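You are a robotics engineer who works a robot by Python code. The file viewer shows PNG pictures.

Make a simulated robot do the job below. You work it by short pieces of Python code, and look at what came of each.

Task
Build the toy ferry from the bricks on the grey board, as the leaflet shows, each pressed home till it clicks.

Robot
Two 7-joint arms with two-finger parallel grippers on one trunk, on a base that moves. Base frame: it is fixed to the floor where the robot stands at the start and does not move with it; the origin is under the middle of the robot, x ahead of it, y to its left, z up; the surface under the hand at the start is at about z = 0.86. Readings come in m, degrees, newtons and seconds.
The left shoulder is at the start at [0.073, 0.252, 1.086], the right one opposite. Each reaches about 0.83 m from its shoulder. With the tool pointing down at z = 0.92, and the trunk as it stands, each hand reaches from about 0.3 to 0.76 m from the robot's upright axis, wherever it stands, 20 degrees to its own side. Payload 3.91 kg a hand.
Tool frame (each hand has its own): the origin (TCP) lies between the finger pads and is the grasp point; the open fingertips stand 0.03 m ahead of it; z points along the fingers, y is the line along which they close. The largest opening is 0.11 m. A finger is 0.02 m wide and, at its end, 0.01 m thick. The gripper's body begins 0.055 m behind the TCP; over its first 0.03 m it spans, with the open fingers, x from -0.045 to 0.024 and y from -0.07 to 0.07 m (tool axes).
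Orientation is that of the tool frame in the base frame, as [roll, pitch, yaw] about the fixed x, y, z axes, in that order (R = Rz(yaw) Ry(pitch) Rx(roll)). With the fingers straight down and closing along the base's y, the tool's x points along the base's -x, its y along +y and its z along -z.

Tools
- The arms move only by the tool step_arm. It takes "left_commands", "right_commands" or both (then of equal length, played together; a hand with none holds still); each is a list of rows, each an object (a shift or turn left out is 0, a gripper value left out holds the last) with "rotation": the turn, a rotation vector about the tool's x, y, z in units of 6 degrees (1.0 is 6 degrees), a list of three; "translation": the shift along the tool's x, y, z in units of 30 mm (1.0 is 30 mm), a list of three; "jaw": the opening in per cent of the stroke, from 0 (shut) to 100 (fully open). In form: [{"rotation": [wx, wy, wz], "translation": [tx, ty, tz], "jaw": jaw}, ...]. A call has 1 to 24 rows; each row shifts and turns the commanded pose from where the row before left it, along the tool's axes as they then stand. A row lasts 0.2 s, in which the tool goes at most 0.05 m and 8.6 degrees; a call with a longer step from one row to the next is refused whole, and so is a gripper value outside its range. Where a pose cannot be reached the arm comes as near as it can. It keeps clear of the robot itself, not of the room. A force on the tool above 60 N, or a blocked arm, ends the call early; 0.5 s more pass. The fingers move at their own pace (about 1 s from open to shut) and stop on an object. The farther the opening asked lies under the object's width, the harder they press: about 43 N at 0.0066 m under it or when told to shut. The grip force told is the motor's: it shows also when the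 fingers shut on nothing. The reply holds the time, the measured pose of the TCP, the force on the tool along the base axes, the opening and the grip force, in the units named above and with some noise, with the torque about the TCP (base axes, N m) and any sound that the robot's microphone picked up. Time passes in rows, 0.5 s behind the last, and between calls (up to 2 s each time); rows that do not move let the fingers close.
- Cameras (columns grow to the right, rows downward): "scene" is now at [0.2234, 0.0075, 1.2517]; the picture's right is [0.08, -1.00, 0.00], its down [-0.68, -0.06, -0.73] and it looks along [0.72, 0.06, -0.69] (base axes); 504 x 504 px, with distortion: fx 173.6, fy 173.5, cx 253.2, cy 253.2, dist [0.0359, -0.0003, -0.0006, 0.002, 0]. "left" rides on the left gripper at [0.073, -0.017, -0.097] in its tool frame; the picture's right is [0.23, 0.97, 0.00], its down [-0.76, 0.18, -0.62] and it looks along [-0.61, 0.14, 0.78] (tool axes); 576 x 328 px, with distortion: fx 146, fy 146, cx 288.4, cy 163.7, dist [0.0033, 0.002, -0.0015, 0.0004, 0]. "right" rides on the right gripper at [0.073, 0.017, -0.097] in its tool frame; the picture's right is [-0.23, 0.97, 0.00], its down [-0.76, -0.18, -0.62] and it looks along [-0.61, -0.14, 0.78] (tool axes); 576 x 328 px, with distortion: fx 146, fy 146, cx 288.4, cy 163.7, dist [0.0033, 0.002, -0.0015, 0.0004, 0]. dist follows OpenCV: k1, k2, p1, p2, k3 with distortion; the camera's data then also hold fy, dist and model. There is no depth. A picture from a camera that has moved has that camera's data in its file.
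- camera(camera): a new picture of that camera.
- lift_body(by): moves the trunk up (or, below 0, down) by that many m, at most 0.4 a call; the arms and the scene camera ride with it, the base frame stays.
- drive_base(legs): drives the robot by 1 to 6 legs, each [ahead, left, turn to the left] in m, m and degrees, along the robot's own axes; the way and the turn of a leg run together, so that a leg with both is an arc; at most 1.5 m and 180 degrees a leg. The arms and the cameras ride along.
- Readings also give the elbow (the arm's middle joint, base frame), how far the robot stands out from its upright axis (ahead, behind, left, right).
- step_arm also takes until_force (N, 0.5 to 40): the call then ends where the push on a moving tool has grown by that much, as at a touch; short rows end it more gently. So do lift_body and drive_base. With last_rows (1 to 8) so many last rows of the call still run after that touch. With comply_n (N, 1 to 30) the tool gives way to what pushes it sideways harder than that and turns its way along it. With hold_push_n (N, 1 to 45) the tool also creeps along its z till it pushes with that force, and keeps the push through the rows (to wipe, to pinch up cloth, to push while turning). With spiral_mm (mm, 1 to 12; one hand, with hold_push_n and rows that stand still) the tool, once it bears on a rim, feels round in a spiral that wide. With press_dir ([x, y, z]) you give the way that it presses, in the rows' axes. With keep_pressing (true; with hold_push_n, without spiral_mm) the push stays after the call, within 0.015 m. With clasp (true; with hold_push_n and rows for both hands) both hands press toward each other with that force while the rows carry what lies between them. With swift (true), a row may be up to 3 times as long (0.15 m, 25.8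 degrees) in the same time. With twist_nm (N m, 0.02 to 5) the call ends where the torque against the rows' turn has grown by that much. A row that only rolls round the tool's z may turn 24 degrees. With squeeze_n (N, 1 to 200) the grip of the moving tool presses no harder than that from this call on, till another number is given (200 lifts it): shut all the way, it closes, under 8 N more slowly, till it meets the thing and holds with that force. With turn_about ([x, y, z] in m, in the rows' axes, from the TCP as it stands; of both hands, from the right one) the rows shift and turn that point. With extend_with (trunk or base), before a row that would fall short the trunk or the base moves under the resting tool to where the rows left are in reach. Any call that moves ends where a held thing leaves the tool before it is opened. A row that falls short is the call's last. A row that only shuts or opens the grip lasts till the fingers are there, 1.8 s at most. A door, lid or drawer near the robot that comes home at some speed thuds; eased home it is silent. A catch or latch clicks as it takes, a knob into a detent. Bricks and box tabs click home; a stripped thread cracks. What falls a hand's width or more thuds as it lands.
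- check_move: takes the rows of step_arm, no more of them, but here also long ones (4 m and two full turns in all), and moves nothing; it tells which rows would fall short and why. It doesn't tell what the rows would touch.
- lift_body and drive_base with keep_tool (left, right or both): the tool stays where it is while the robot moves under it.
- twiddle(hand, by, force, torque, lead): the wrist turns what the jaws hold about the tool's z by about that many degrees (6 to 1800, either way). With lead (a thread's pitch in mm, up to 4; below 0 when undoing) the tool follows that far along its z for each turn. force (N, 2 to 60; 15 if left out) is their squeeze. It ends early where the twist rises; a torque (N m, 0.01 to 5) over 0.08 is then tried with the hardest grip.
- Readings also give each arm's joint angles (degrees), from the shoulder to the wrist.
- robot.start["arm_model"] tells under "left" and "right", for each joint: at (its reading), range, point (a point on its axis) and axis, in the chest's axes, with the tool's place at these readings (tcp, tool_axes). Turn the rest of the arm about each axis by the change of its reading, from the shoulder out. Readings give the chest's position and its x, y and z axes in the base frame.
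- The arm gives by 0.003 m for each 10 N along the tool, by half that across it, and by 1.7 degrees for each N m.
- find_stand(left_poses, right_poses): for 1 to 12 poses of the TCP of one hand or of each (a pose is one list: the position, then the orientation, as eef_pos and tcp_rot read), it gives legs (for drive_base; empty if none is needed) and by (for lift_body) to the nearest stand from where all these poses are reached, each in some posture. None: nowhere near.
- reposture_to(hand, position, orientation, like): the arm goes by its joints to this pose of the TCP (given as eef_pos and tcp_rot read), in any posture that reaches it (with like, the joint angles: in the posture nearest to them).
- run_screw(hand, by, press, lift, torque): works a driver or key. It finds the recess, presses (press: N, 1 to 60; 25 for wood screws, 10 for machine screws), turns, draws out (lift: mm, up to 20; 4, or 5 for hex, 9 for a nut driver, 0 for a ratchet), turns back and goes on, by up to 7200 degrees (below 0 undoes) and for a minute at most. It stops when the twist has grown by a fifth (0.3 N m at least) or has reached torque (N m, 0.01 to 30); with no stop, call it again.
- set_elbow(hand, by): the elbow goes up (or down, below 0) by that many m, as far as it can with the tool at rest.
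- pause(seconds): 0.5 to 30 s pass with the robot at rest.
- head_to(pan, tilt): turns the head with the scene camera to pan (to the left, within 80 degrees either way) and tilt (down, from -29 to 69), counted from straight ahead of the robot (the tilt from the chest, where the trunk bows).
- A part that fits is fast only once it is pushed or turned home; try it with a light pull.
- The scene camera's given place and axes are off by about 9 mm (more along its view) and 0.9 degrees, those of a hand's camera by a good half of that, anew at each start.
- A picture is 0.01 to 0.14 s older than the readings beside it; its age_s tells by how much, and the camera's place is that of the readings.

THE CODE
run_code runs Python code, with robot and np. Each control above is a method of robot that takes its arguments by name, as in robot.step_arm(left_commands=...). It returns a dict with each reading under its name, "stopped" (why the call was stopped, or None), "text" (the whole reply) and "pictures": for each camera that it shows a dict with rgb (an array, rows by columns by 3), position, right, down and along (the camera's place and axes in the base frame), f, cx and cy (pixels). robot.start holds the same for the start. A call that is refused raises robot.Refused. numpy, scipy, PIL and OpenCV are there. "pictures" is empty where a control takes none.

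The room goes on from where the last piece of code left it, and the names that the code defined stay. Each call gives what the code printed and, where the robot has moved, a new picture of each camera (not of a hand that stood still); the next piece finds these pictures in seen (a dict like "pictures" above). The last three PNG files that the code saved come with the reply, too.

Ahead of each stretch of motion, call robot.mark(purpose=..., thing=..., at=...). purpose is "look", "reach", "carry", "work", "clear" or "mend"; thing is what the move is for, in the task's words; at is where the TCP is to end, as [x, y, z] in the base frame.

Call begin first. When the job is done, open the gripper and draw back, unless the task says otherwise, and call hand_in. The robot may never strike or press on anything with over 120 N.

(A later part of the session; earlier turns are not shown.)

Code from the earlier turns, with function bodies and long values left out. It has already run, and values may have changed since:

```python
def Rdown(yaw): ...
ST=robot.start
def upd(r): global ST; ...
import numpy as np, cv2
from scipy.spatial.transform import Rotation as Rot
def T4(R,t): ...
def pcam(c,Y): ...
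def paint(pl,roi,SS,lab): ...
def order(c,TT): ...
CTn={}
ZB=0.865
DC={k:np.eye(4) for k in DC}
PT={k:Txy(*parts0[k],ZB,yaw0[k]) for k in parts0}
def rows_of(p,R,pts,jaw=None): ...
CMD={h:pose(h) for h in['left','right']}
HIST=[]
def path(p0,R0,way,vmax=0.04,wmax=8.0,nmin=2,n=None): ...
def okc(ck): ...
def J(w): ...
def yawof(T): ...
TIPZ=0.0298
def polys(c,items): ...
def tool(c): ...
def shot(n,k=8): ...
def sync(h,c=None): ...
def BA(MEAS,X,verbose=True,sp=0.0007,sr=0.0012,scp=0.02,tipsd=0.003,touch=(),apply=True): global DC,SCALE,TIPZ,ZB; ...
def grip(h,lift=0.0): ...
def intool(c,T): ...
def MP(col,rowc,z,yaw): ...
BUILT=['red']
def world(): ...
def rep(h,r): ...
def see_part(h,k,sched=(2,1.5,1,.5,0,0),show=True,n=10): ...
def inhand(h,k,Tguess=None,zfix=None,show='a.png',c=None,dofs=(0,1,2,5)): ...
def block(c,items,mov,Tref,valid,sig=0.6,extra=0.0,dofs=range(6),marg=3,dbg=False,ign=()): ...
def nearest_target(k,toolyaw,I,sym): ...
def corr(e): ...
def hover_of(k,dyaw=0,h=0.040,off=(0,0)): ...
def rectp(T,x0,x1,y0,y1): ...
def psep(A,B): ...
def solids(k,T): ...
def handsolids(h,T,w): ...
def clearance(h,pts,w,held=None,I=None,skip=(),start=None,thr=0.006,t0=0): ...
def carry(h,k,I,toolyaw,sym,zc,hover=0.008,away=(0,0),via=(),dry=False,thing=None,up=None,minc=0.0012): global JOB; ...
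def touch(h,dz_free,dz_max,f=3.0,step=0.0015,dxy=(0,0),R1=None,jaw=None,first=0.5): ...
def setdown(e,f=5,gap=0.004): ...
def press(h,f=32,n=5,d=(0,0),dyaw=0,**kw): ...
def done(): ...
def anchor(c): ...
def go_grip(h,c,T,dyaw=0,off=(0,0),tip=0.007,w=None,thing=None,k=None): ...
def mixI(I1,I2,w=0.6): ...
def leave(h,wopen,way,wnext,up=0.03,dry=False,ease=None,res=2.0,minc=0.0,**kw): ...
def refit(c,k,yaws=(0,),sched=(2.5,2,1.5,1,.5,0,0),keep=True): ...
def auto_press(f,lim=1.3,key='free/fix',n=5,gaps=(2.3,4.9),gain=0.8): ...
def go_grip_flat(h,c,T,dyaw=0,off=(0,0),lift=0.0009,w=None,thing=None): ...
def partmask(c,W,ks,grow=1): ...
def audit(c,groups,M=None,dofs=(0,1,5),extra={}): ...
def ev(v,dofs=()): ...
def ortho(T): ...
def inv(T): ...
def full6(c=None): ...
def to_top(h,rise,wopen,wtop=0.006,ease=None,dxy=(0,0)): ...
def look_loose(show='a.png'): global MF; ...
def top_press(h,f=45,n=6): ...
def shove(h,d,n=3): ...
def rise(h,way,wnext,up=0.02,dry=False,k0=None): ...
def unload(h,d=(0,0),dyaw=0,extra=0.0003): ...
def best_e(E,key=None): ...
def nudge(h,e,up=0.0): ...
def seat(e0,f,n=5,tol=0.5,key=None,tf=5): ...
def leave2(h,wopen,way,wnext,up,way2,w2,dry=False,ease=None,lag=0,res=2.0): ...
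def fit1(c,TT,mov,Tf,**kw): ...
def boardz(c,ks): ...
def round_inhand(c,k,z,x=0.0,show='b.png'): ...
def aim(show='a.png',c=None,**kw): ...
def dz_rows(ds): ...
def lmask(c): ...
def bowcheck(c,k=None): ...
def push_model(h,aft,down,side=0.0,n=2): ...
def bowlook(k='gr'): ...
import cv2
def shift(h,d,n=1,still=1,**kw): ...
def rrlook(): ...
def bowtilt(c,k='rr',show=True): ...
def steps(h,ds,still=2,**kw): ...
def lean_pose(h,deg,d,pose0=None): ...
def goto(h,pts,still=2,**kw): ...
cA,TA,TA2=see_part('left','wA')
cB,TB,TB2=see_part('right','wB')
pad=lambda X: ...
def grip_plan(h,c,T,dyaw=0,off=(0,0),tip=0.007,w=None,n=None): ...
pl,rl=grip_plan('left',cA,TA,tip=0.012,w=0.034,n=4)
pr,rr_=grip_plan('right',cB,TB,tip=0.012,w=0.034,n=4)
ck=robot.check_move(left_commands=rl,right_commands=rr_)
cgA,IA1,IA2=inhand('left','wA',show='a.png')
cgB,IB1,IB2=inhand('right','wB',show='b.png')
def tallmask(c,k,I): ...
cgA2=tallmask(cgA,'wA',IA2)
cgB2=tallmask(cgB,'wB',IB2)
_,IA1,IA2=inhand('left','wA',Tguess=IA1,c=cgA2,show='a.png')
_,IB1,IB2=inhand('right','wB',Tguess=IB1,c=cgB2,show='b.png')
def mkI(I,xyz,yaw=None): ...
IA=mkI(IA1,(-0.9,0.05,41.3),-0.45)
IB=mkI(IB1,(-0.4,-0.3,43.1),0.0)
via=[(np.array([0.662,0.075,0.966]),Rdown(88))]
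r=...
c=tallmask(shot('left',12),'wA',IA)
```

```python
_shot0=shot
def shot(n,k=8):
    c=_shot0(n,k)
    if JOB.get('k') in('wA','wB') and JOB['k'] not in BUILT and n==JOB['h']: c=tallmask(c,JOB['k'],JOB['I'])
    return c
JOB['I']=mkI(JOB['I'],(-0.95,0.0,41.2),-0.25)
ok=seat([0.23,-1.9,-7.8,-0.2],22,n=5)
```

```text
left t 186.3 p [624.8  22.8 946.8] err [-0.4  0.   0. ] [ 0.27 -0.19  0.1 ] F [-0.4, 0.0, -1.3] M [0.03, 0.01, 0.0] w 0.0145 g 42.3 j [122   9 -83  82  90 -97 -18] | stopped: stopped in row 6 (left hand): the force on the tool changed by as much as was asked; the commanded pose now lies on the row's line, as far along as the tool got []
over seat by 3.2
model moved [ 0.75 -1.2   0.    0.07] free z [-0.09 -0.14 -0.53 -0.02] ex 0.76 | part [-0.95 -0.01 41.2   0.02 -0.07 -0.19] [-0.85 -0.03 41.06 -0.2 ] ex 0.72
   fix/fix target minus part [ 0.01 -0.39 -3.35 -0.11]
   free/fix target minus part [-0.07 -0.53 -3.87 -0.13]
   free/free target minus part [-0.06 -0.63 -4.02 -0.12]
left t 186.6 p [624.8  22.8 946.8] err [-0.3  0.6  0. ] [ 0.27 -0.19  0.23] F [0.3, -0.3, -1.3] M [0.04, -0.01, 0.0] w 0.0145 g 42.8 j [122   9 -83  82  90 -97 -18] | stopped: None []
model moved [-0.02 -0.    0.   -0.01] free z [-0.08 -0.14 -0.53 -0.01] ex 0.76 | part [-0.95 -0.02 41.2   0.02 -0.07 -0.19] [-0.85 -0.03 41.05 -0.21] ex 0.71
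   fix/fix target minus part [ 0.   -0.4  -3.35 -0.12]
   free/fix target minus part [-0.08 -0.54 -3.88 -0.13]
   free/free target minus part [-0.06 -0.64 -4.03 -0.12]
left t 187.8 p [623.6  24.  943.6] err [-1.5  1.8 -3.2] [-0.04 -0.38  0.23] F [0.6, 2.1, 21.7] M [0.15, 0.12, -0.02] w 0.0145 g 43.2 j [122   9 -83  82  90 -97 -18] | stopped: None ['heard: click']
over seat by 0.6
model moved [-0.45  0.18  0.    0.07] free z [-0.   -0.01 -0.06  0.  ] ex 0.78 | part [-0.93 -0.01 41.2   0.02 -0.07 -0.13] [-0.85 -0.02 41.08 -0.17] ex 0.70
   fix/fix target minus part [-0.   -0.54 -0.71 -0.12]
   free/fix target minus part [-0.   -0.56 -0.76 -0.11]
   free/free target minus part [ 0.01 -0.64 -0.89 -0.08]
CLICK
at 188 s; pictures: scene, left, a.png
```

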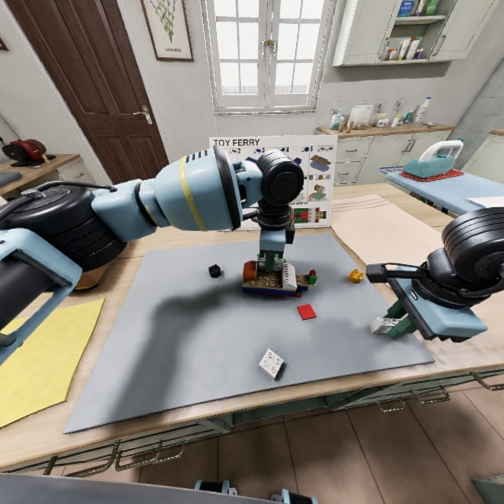

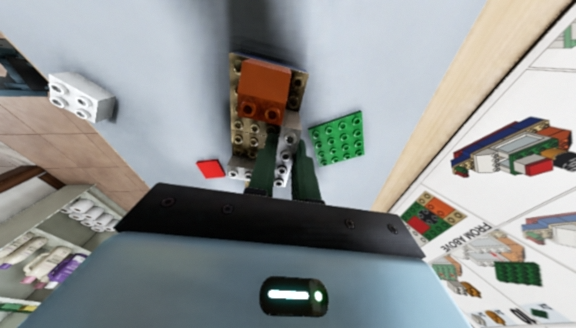

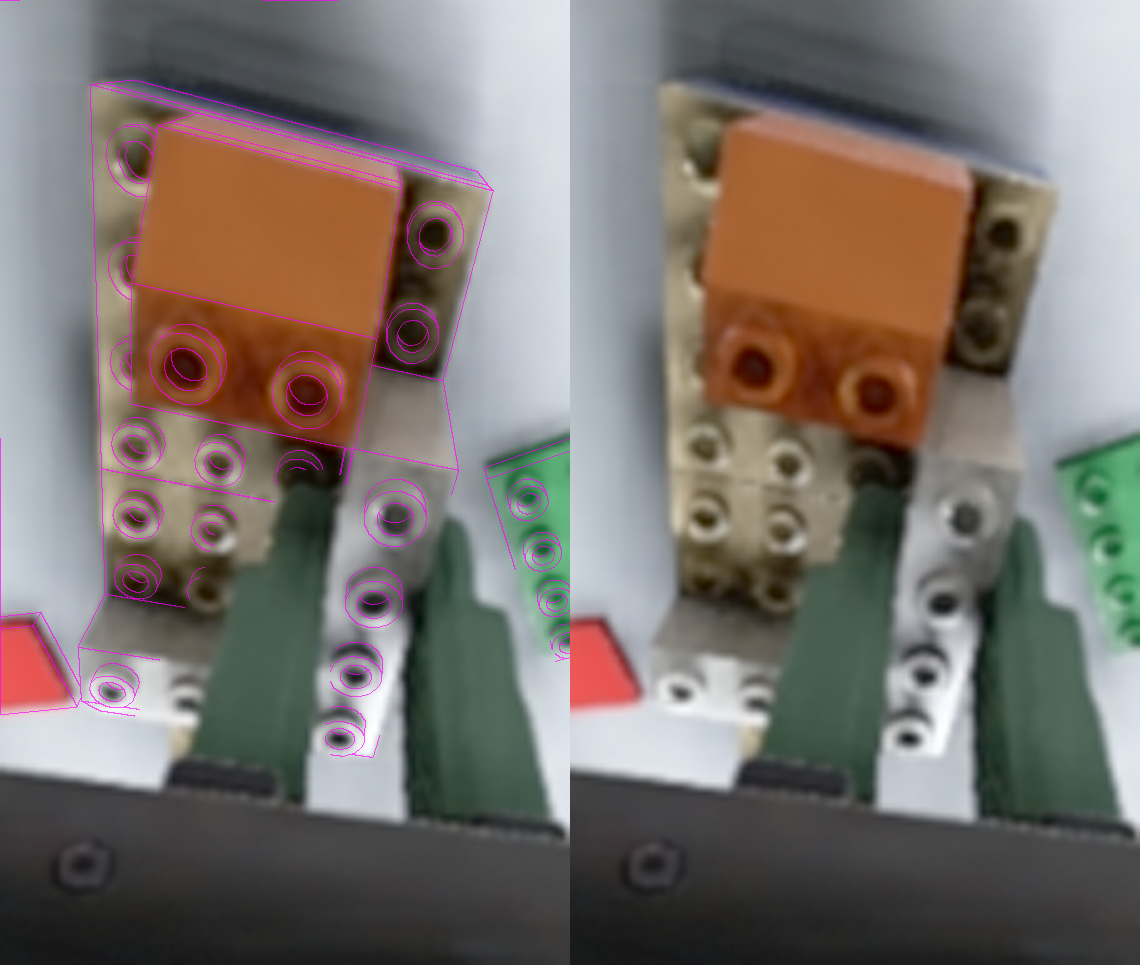

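```python
done()
print(robot.start['left_eef_pos'],robot.start['left_tcp_rot'],robot.start['right_eef_pos'],robot.start['right_tcp_rot'])
park=(np.array([0.49,0.36,1.0]),Rdown(70))
leave('left',0.024,[(np.array([0.60,0.10,1.0]),Rdown(86)),park],0.04,up=0.04,dry=True)
pB,RB=CMD['right']
for k,ys in(('kr',(40.3,130.3)),('gp',(32,122)),('yr',(42.6,132.5)),('w22',(-32,58,148)),('rt',(19,109))):
    for y in ys:
        p=np.r_[PT[k][:2,3],ZB+TIPZ+0.007]
        ck=robot.check_move(right_commands=rows_of(pB,RB,[(np.array([0.575,0.0,1.0]),Rdown(89)),(p+[0,0,0.05],Rdown(y)),(p,Rdown(y))])); print(k,y,ck['text'][:160])
```

```text
[0.3323, 0.1527, 1.1218] [-180.0, 0.0, -180.0] [0.4161, -0.1163, 1.1787] [179.8, 0.0, 179.8]
13 rows; near: {('tip', 'wA'): (np.float64(3.2), 0), ('finger', 'wA'): (np.float64(3.2), 0)}
16 every row is in reach
kr 40.3 right hand would fall short: row 1, 2, 3 (row 1: the arm would meet the other arm; short by 0.091 m and 1.0 degrees; no clear posture reaches the last pose from
kr 130.3 right hand would fall short: row 1, 2, 3 (row 1: the arm would meet the other arm; short by 0.091 m and 1.0 degrees; no clear posture reaches the last pose from
gp 32 right hand would fall short: row 1, 2, 3 (row 1: the arm would meet the other arm; short by 0.091 m and 1.0 degrees; the last pose is in reach with the trunk mo
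gp 122 right hand would fall short: row 1, 2, 3 (row 1: the arm would meet the other arm; short by 0.091 m and 1.0 degrees; the last pose is in reach with the trunk mo
yr 42.6 right hand would fall short: row 1, 2, 3 (row 1: the arm would meet the other arm; short by 0.091 m and 1.0 degrees; another posture of the arm reaches the last
yr 132.5 right hand would fall short: row 1, 2 (row 1: the arm would meet the other arm; short by 0.091 m and 1.0 degrees; another posture of the arm reaches the last po
w22 -32 right hand would fall short: row 1, 2, 3 (row 1: the arm would meet the other arm; short by 0.091 m and 1.0 degrees; another posture of the arm reaches the last
w22 58 right hand would fall short: row 1, 2 (row 1: the arm would meet the other arm; short by 0.091 m and 1.0 degrees; another posture of the arm reaches the last po
w22 148 right hand would fall short: row 1, 2 (row 1: the arm would meet the other arm; short by 0.091 m and 1.0 degrees; another posture of the arm reaches the last po
rt 19 right hand would fall short: row 1, 2, 3 (row 1: the arm would meet the other arm; short by 0.091 m and 1.0 degrees; another posture of the arm reaches the last
rt 109 right hand would fall short: row 1, 2 (row 1: the arm would meet the other arm; short by 0.091 m and 1.0 degrees; another posture of the arm reaches the last po
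at 188 s; pictures: scene
```

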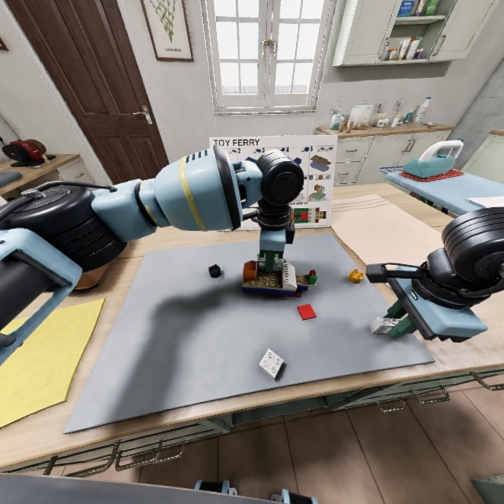

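```python
pL,RL=CMD['left']
for k,ys in(('kr',(40.3,130.3)),('gp',(32,122)),('yr',(42.6,132.5)),('w22',(-32,58,148)),('rt',(19,109))):
    for y in ys:
        p=np.r_[PT[k][:2,3],ZB+TIPZ+0.007]
        a=rows_of(pL,RL,[park]*4); b=rows_of(pB,RB,[(pB+[0,0,0.05],RB),(np.array([0.575,0.0,1.0]),Rdown(89)),(p+[0,0,0.05],Rdown(y)),(p,Rdown(y))])
        ck=robot.check_move(left_commands=a,right_commands=b); print(k,y,ck['text'][:200])
```

```text
kr 40.3 right hand would fall short: row 3 (row 3: the arm would meet the robot's body; short by 0.01 m and 3.0 degrees; no clear posture reaches the last pose from here; it does with the base 0.1 m ahead and
kr 130.3 right hand would fall short: row 3 (row 3: the arm would meet the robot's body; short by 0.009 m and 2.0 degrees; no clear posture reaches the last pose from here; it does with the base 0.1 m ahead an
gp 32 every row is in reach
gp 122 every row is in reach
yr 42.6 every row is in reach
yr 132.5 every row is in reach
w22 -32 every row is in reach
w22 58 every row is in reach
w22 148 every row is in reach
rt 19 every row is in reach
rt 109 every row is in reach
at 188 s; pictures: scene
```

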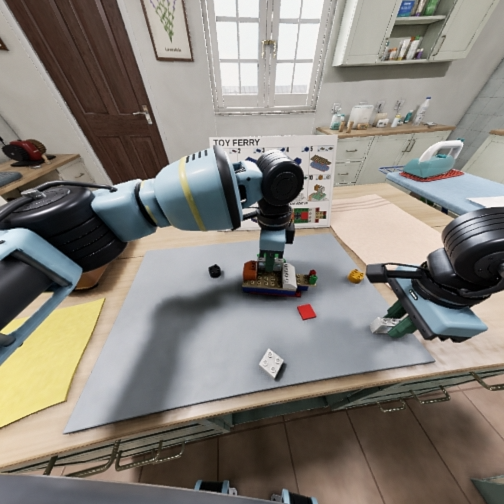

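```python
park=(np.array([0.63,0.275,0.975]),Rdown(130))
robot.mark(purpose='clear',thing='white window, far side',at=park[0].tolist())
r=leave('left',0.024,[(np.array([0.63,0.11,0.995]),Rdown(100)),park],0.05,up=0.04)
via=[(np.array([0.528,-0.04,0.966]),Rdown(89.5))]
r=carry('right','wB',IB,89,180,0.054,hover=0.008,away=(-0.0012,-0.0015),via=via,thing='white window, near side',up=0.03,minc=0.0008)
E=aim()
```

```text
10 rows; near: {('tip', 'wA'): (np.float64(3.1), 1), ('finger', 'wA'): (np.float64(3.2), 0)}
left t 191.1 p [628.4 276.1 975.5] err [-1.6  1.1  0.5] [-0.03 -0.28 -0.2 ] F [0.1, 0.3, 0.6] M [-0.02, -0.02, -0.02] w 0.0497 g 0.0 j [ 122   46  -78   99   93 -102    3] | stopped: None []
10 rows; near: {('part', 'ws'): (np.float64(-2.3), 8), ('part', 'o22'): (np.float64(1.8), 9), ('part', 'os'): (np.float64(1.8), 9), ('part', 'tB'): (np.float64(4.0), 9), ('part', 'tA'): (np.float64(4.0), 9)}
Traceback (most recent call last):
  File "code129", line 5, in <module>
    r=carry('right','wB',IB,89,180,0.054,hover=0.008,away=(-0.0012,-0.0015),via=via,thing='white window, near side',up=0.03,minc=0.0008)
  File "code43", line 46, in carry
    if any(v[0]<minc*1e3 for v in cl.values()): raise RuntimeError('too near')
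                                                ^^^^^^^^^^^^^^^^^^^^^^^^^^^^^^
RuntimeError: too near
at 191 s; pictures: scene, left
```

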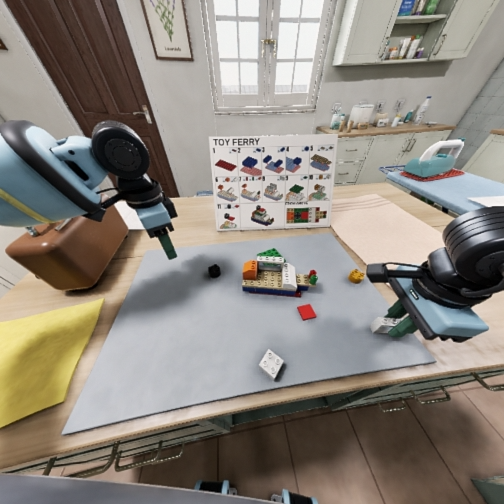

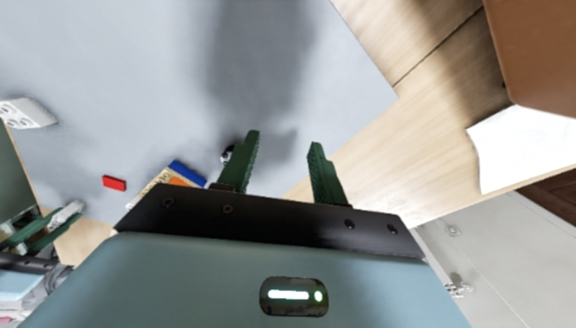

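```python
via=[(np.array([0.535,0.012,0.972]),Rdown(89.5))]
r=carry('right','wB',IB,89,180,0.060,hover=0.008,away=(-0.0015,-0.0015),via=via,thing='white window, near side',up=0.03,minc=0.0008)
E=aim()
```

```text
11 rows; near: {('part', 'ws'): (np.float64(1.2), 9), ('part', 'o22'): (np.float64(1.8), 10), ('part', 'os'): (np.float64(1.8), 10), ('part', 'tB'): (np.float64(4.0), 10), ('part', 'tA'): (np.float64(4.0), 10)}
right t 193.8 p [573.7  26.2 952.6] err [-1.3  1.3 -0.5] [0.48 0.02 0.25] F [0.2, 0.3, -0.1] M [0.0, 0.0, 0.0] w 0.0147 g 42.3 j [122  13 -82  95 -88  99  -7] | stopped: None []
model moved [-0.48 -0.55  0.   -0.13] free z [ 0.07 -0.31 -0.56  0.  ] ex 0.84 | part [ 0.06 -0.22 43.1   0.03 -0.58 -0.27] [ 0.14 -0.15 42.94 -0.23] ex 0.87
   fix/fix target minus part [ 2.85 -3.34 -7.54 -0.07]
   free/fix target minus part [ 2.92 -3.65 -8.1  -0.07]
   free/free target minus part [ 2.86 -3.72 -8.26 -0.12]
at 194 s; pictures: scene, right, a.png
```

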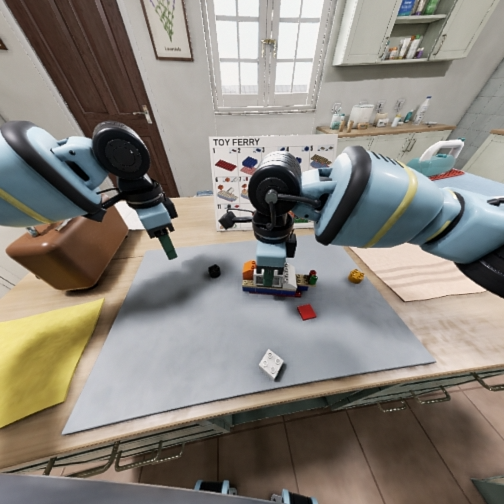

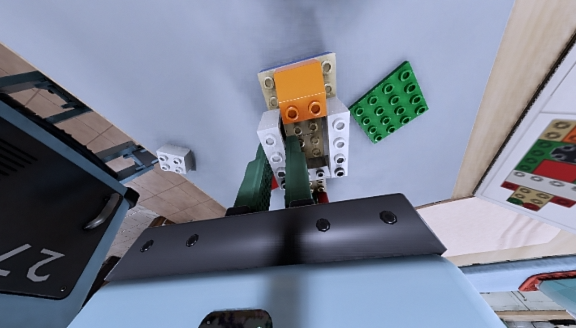

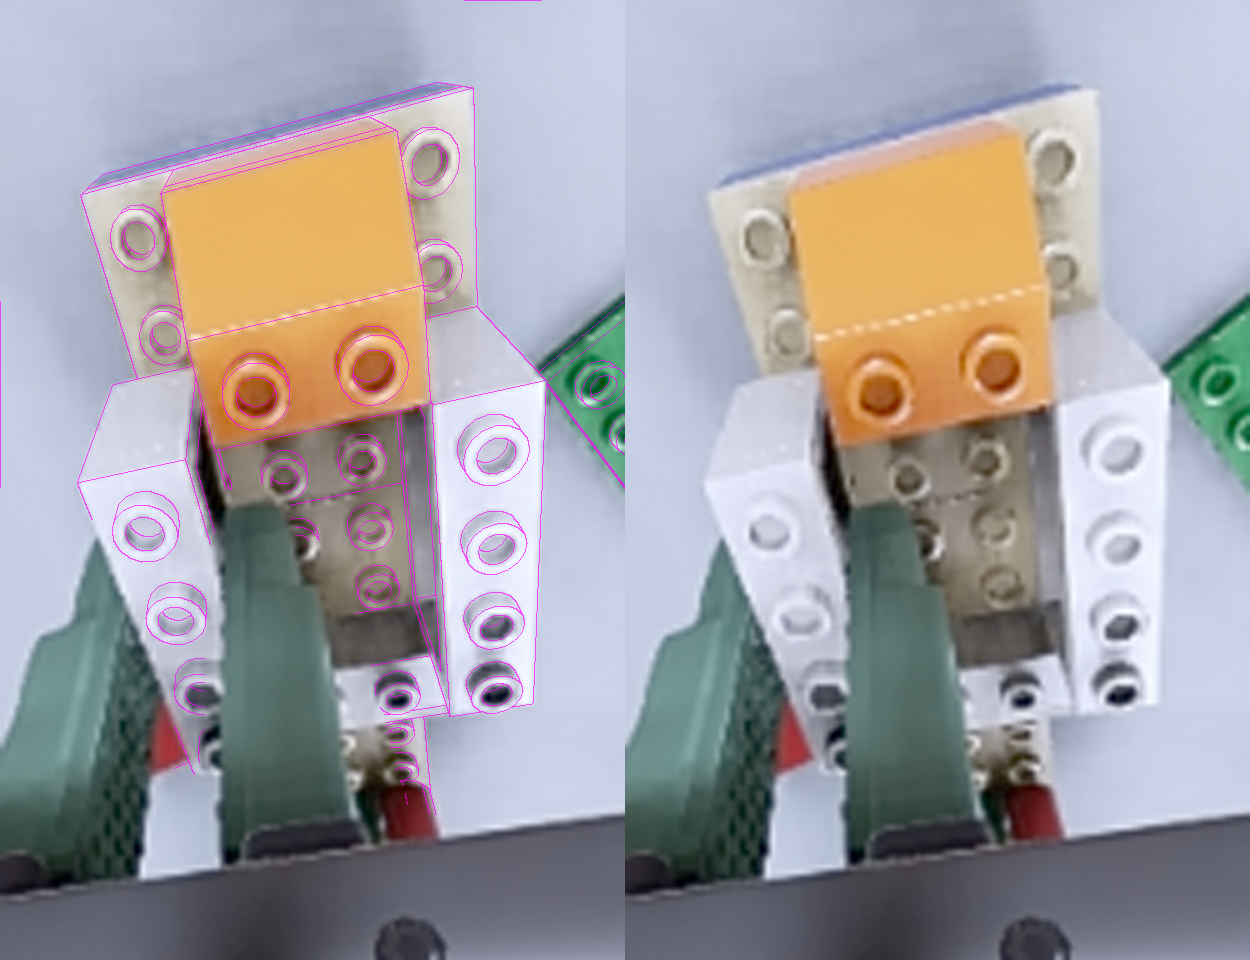

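```python
JOB['I']=mkI(JOB['I'],(0.1,-0.2,43.0),-0.25)
ok=seat([2.85,-3.6,-8.1,-0.09],22,n=5)
```

```text
right t 195.8 p [577.3  21.8 947.3] err [-0.5  0.5  0. ] [0.48 0.02 0.34] F [0.0, -0.1, -0.4] M [0.02, 0.0, 0.03] w 0.0147 g 42.9 j [122  14 -82  96 -89  98  -8] | stopped: stopped in row 8 (right hand): the force on the tool changed by as much as was asked; the commanded pose now lies on the row's line, as far along as the tool got []
over seat by 2.8
model moved [1.03 0.18 0.   0.15] free z [ 0.03 -0.08 -0.13  0.02] ex 0.85 | part [ 0.09 -0.19 43.    0.03 -0.58 -0.23] [ 0.13 -0.16 42.93 -0.23] ex 0.87
   fix/fix target minus part [ 0.15  0.27 -2.32  0.11]
   free/fix target minus part [ 0.17  0.19 -2.45  0.13]
   free/free target minus part [ 0.14  0.15 -2.52  0.12]
right t 197.0 p [576.9  21.4 945. ] err [-0.9  0.1 -2.3] [ 0.38 -0.28  0.24] F [-0.2, -2.2, 23.2] M [-0.1, 0.13, 0.03] w 0.0147 g 42.5 j [121  14 -82  96 -89  98  -8] | stopped: None ['heard: click']
over seat by 0.1
model moved [ 0.42 -0.31  0.    0.  ] free z [-0.01  0.02  0.06 -0.  ] ex 0.84 | part [ 0.09 -0.16 43.    0.03 -0.58 -0.3 ] [ 0.3  -0.05 42.61 -0.28] ex 0.88
   fix/fix target minus part [0.09 0.07 0.39 0.23]
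   free/fix target minus part [0.08 0.09 0.45 0.23]
   free/free target minus part [-0.03 -0.13  0.06  0.21]
CLICK
at 197 s; pictures: scene, right, a.png
```

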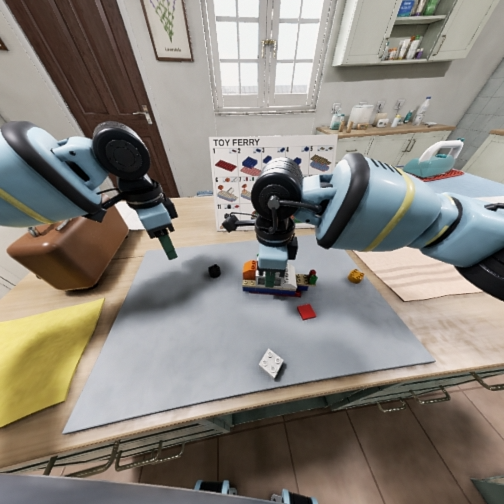

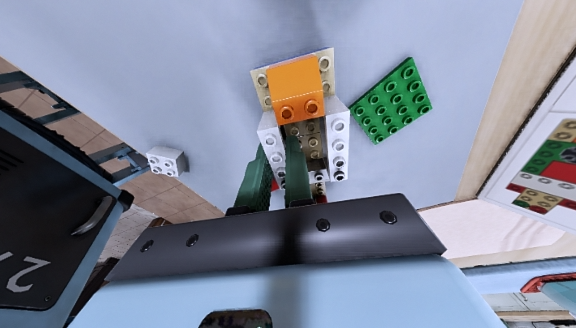

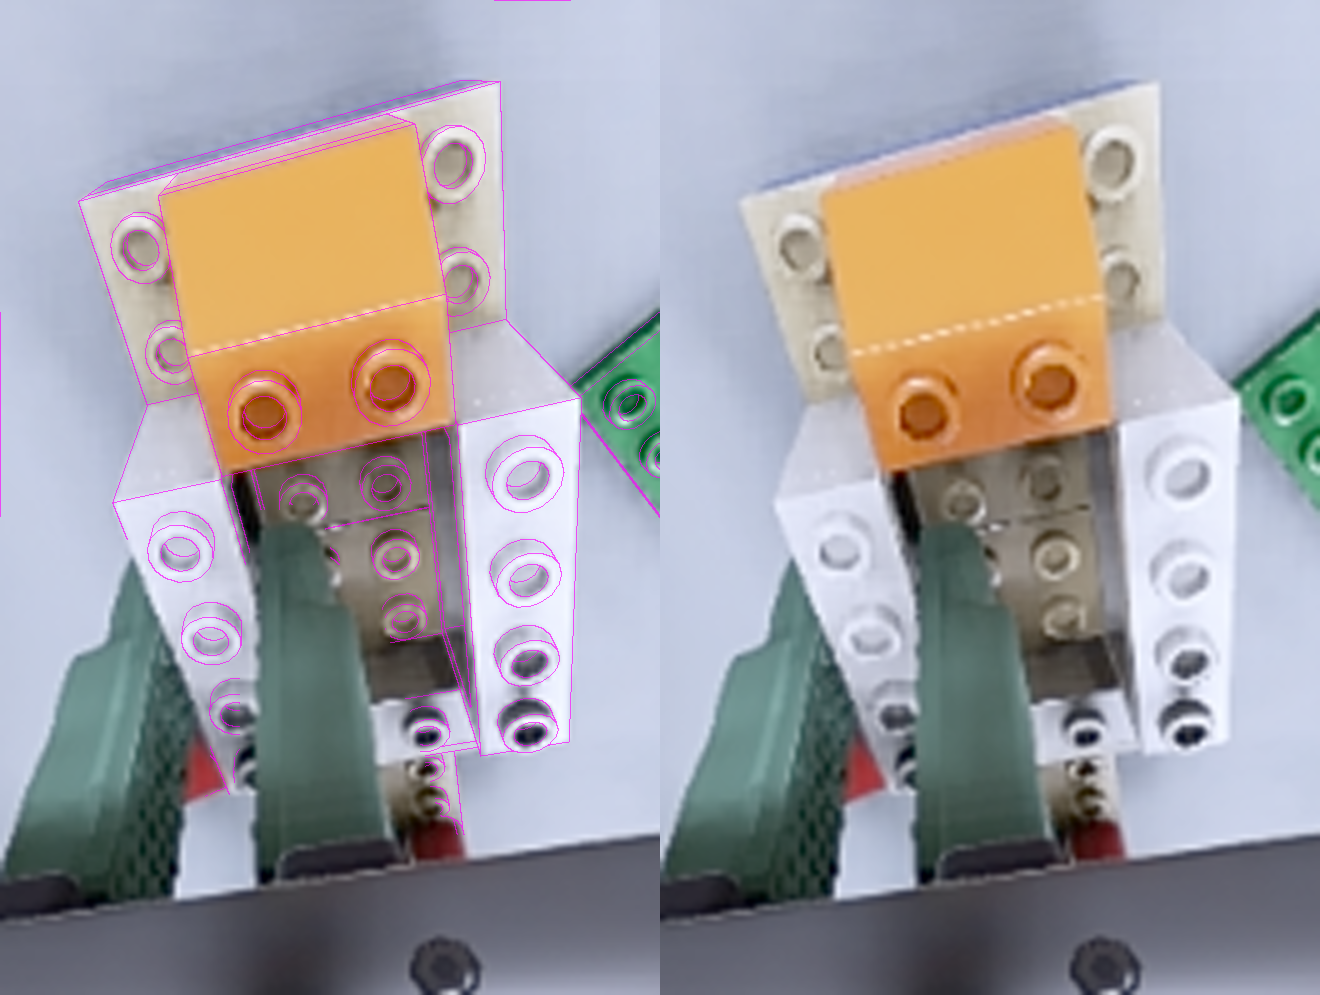

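```python
done(); refit(JOB['c'],'gp')
hv=hover_of('gp',90,h=0.042); print(hv[0],yawof(T4(hv[1],hv[0])))
way=[(np.array([0.685,0.016,0.998]),Rdown(yawof(PT['gp'])+85)),(hv[0],hv[1],0.022)]
robot.mark(purpose='reach',thing='green 4x4 plate',at=hv[0].tolist())
r=leave('right',0.024,way,0.078,up=0.044,minc=0.002)
c,T,T2=see_part('right','gp')
```

```text
gp [(np.float64(0.88), [696.8, 15.6, 32.0])]
[0.6968 0.0156 0.9416] 121.99609166734773
10 rows; near: {('tip', 'wB'): (np.float64(3.1), 1), ('finger', 'wB'): (np.float64(3.4), 0)}
right t 200.2 p [694.6  17.8 940.5] err [-2.2  2.2 -1.1] [0.06 0.28 0.  ] F [0.0, 0.1, 0.1] M [0.01, 0.01, -0.03] w 0.0783 g 0.1 j [124   6 -85  63 -90  96 -64] | stopped: None []
gp moved [-0.7  1.1  0.   0. ] free z [ 0.  -0.2 -0.5  0. ] rms 7.3 7.3 in tool [ -0.83   0.49  71.13  -0.2   -0.17 -89.88] cmd err [-1.2  1.5 -0.4]
at 200 s; pictures: scene, right, a.png
```

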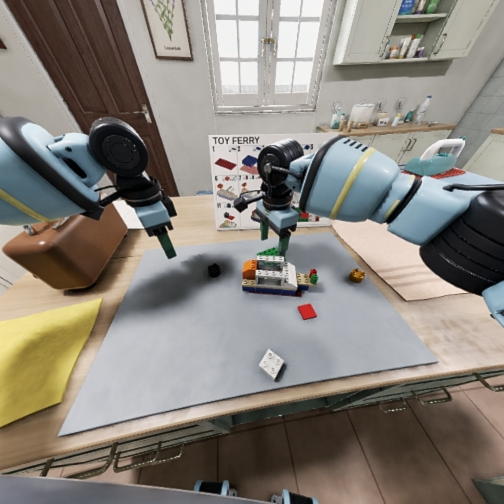

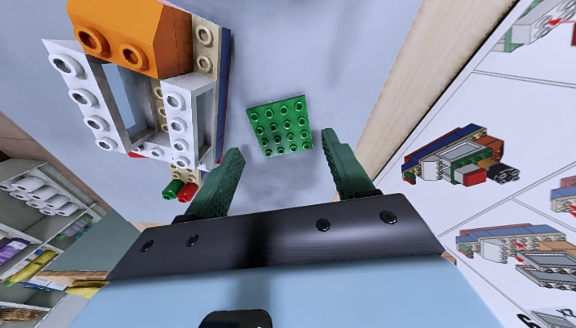

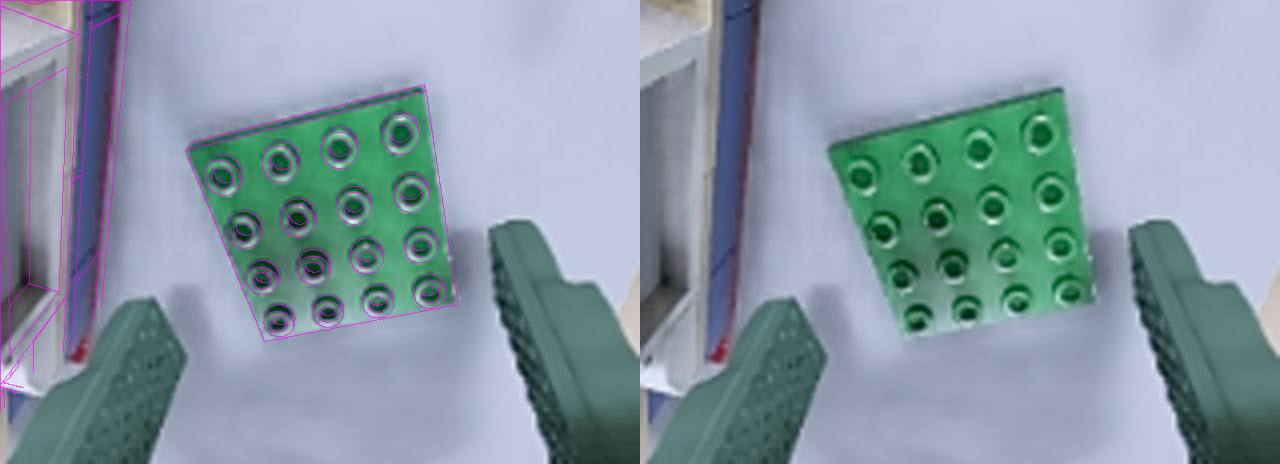

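```python
r=go_grip_flat('right',c,T,90,lift=0.0009,w=0.075,thing='green 4x4 plate')
cg,I1,I2=inhand('right','gp')
```

```text
4 rows; near: {}
right t 203.1 p [696.5  17.3 899.2] err [0.4 0.6 5.5] [ 0.02 -0.22 -0.04] F [0.0, 0.4, 1.0] M [-0.02, -0.01, 0.0] w 0.0753 g 0.1 j [120   6 -87  64 -92  92 -64] | stopped: stopped in row 8 (right hand): the force on the tool changed by as much as was asked; the commanded pose now lies on the row's line, as far along as the tool got []
right t 204.3 p [696.   16.5 901.5] err [-0.1 -0.2  1.4] [ 0.02 -0.22 -0.04] F [0.4, -0.3, 0.1] M [0.04, -0.01, 0.01] w 0.0624 g 43.0 j [120   6 -87  64 -92  92 -64] | stopped: None []
gp z fixed [ -0.39  -0.04  31.09   0.05   0.29 -89.96] rms 8.9 | free [ -0.39  -0.03  31.08   0.05   0.29 -89.96] rms 8.9
at 204 s; pictures: scene, right, a.png
```

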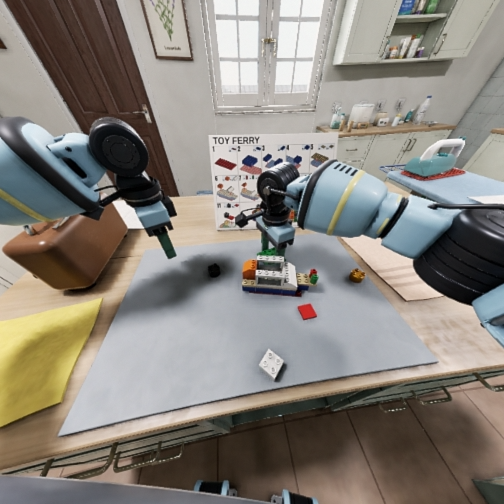

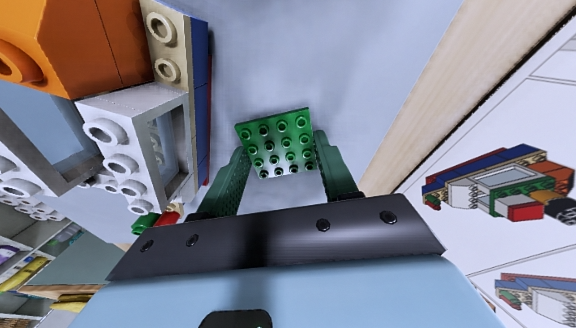

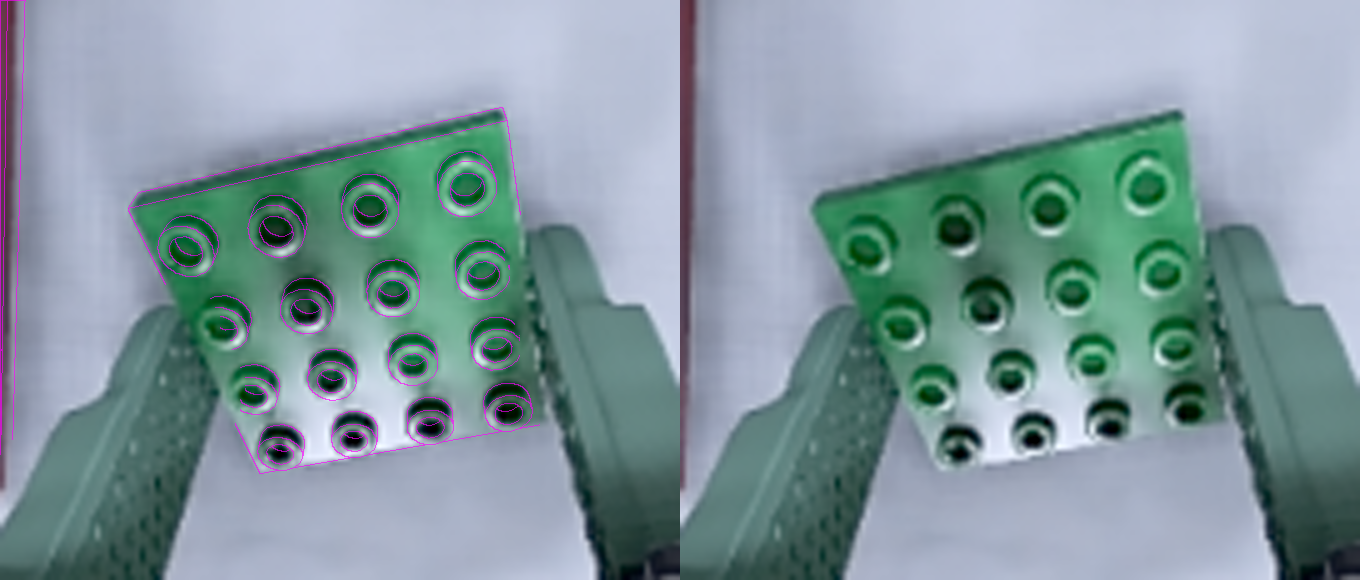

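```python
anchor(cg); I=mixI(I1,I2); p,R=CMD['right']
via=[(np.r_[p[0]-0.008,p[1]+0.001,0.992],Rdown(112))]
r=carry('right','gp',I,89,90,0.091,hover=0.008,away=(0.0005,0),via=via,thing='green 4x4 plate',up=0.045,minc=0.002)
E=aim()
```

```text
8 rows; near: {('part', 'os'): (np.float64(4.1), 7), ('part', 'wA'): (np.float64(4.0), 7), ('part', 'wB'): (np.float64(4.0), 7), ('tip', 'wB'): (np.float64(5.1), 7), ('tip', 'wA'): (np.float64(5.1), 7)}
right t 206.3 p [600.4  20.8 978.5] err [-0.6 -0.6 -1. ] [-0.24  0.29  0.26] F [0.0, 0.1, -0.4] M [-0.02, -0.02, 0.0] w 0.0624 g 43.6 j [127  13 -82  89 -85 100 -13] | stopped: None []
model moved [-1.07  0.64  0.   -0.06] free z [-0.19 -0.25 -1.07  0.01] ex 0.84 | part [ -0.32   0.03  31.08   0.05   0.29 -89.9 ] [ -0.65  -0.09  31.66 -89.91] ex 0.80
   fix/fix target minus part [-1.04  1.89 -7.44 -0.36]
   free/fix target minus part [-1.23  1.64 -8.52 -0.35]
   free/free target minus part [-1.1   1.98 -7.94 -0.35]
at 206 s; pictures: scene, right, a.png
```

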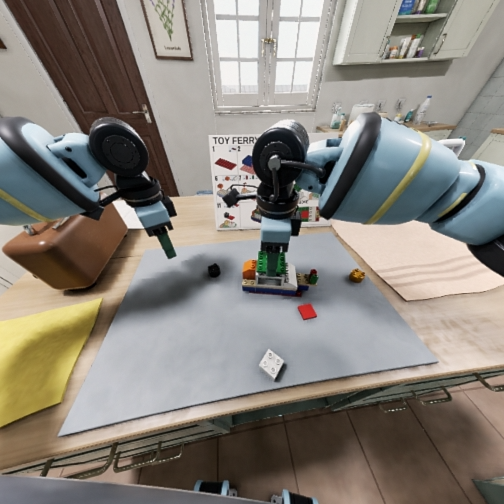

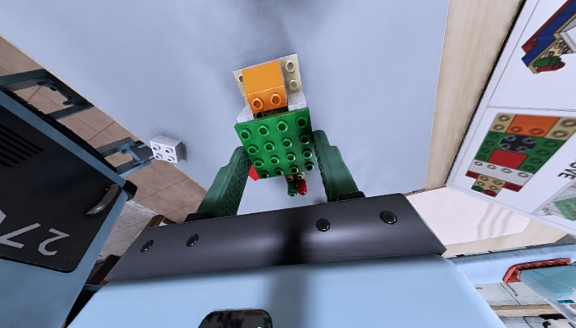

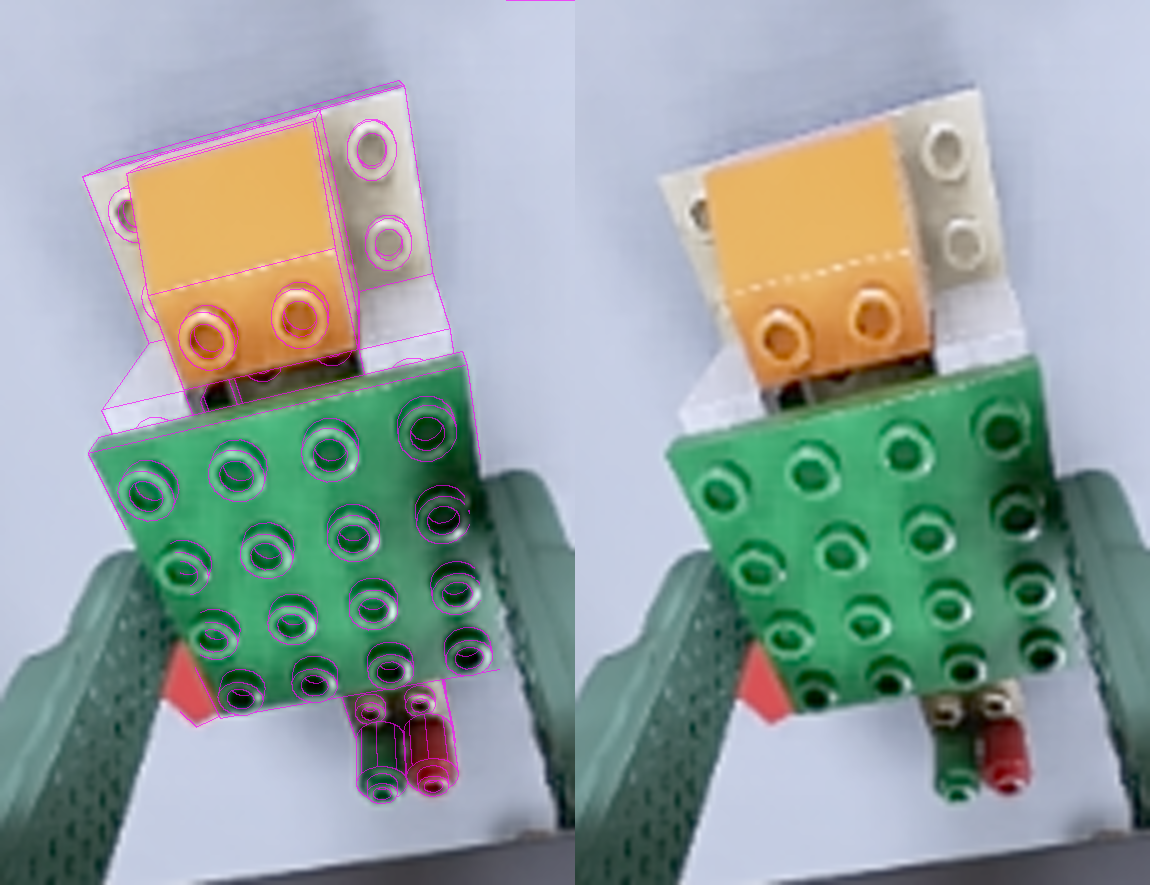

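```python
ok=seat([-1.15,1.8,-8.2,-0.35],31,n=6)
```

```text
right t 208.2 p [600.   23.1 974.6] err [ 0.2 -0.1  0. ] [-0.14  0.19  0.21] F [-0.9, -0.1, -0.3] M [0.01, -0.07, 0.02] w 0.0624 g 43.1 j [126  12 -82  89 -85  99 -12] | stopped: stopped in row 7 (right hand): the force on the tool changed by as much as was asked; the commanded pose now lies on the row's line, as far along as the tool got []
over seat by 3.6
model moved [ 0.01  0.8   0.   -0.29] free z [-0.15 -0.22 -0.82  0.01] ex 0.84 | part [ -0.31   0.05  31.08   0.05   0.29 -89.81] [ -0.57  -0.04  31.54 -89.83] ex 0.81
   fix/fix target minus part [-0.02  0.3  -2.89 -0.31]
   free/fix target minus part [-0.17  0.08 -3.71 -0.3 ]
   free/free target minus part [-0.07  0.34 -3.26 -0.27]
right t 209.5 p [600.3  21.6 971.5] err [ 0.5 -1.6 -2.9] [ 0.15 -0.21  0.21] F [0.8, -2.9, 30.0] M [-0.1, 0.03, 0.06] w 0.0624 g 43.7 j [126  13 -82  89 -86  99 -12] | stopped: None ['heard: click']
over seat by 0.9
model moved [ 0.05 -0.88 -0.    0.01] free z [-0.03 -0.05 -0.2   0.01] ex 0.85 | part [ -0.36   0.04  31.08   0.05   0.29 -89.85] [ -0.6   -0.06  31.53 -89.83] ex 0.82
   fix/fix target minus part [-0.11  0.11 -0.12 -0.23]
   free/fix target minus part [-0.14  0.06 -0.32 -0.22]
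   free/free target minus part [-0.04  0.29  0.13 -0.24]
CLICK
at 210 s; pictures: scene, right, a.png
```

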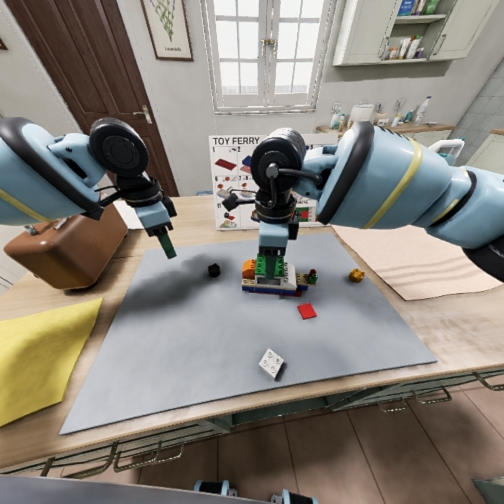

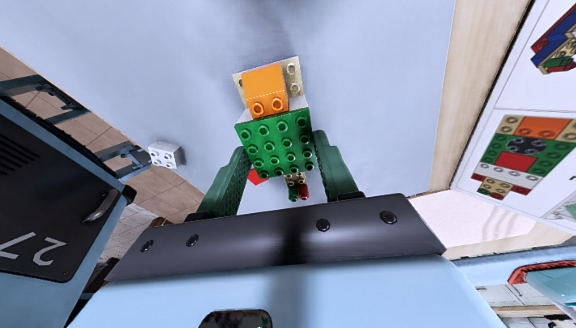

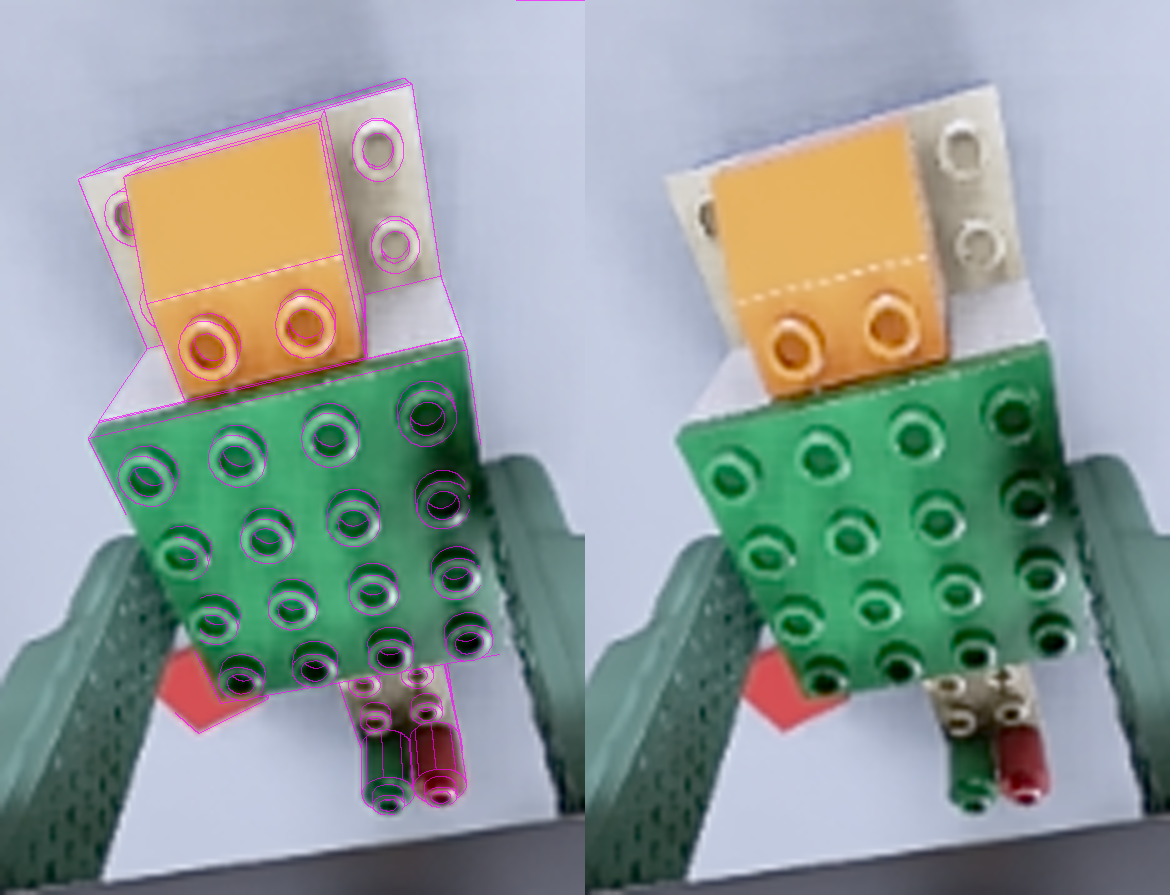

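```python
done(); audit(JOB['c'],['gp'],dofs=range(6))
hv=hover_of('yr',0,h=0.04); print(hv[0],yawof(PT['yr']))
way=[(np.array([0.625,-0.13,0.985]),Rdown(58)),(hv[0],hv[1],0.025)]
robot.mark(purpose='reach',thing='yellow round 2x2 brick',at=hv[0].tolist())
r=leave('right',0.074,way,0.05,up=0.02,minc=0.002)
c,T,T2=see_part('right','yr')
```

```text
['gp'] off plan (model axes) mm [ 0.44  0.   -0.22] deg [ 0.16 -0.51  0.27] ex 0.77 last [ 0.01  0.01  0.02  0.16 -1.3   0.42]
[ 0.6366 -0.2042  0.9396] 132.54400253087093
16 rows; near: {('tip', 'wA'): (np.float64(4.8), 0), ('tip', 'gp'): (np.float64(4.8), 0)}
right t 213.9 p [ 638.9 -204.9  937.6] err [ 2.3 -0.7 -2. ] [ 0.21 -0.08  0.36] F [-0.9, 0.1, -0.9] M [0.01, 0.02, 0.01] w 0.0494 g 0.0 j [120  44 -81  98 -90  98 -79] | stopped: None []
yr moved [ 1.6 -1.1  0.   0.2] free z [ 0.1 -0.3 -0.5  0.1] rms 8.4 8.4 in tool [ 0.06 -0.5  68.46  0.19  0.05 -0.02] cmd err [ 1.9 -1.  -1.1]
at 214 s; pictures: scene, right, a.png
```

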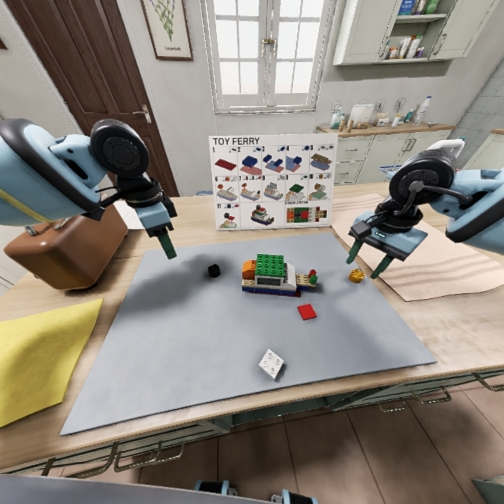

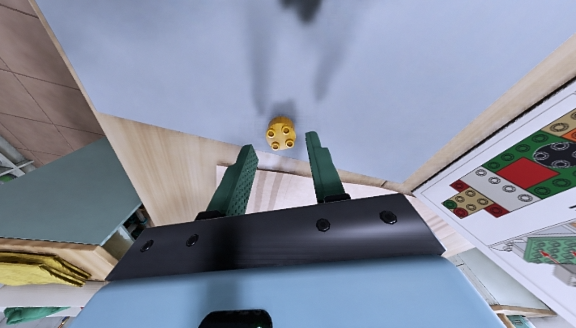

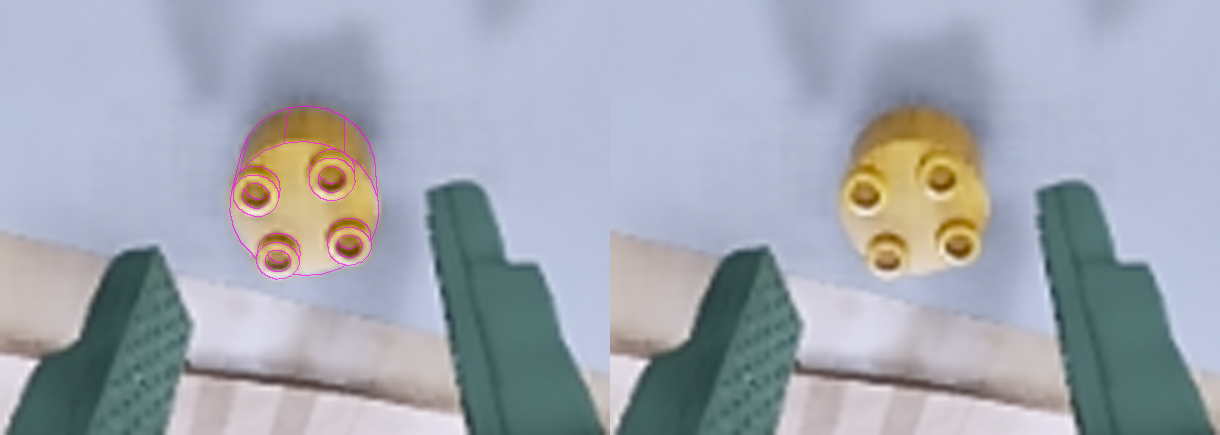

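```python
r=go_grip('right',c,T,0,tip=0.008,w=0.046,thing='yellow round 2x2 brick')
cg,I1,I2=inhand('right','yr')
```

```text
3 rows; near: {}
right t 215.3 p [ 636.1 -204.7  907.6] err [-2.1  0.6  0. ] [-0.36 -0.06  0.04] F [0.2, 0.5, 0.4] M [-0.02, 0.0, 0.01] w 0.0298 g 43.1 j [117  44 -82  98 -92  96 -79] | stopped: None []
yr z fixed [ 0.32  0.31 37.04 -0.24 -0.32  0.01] rms 9.6 | free [-0.62 -0.02 38.5  -0.24 -0.32  0.06] rms 9.6
at 215 s; pictures: scene, right, a.png
```

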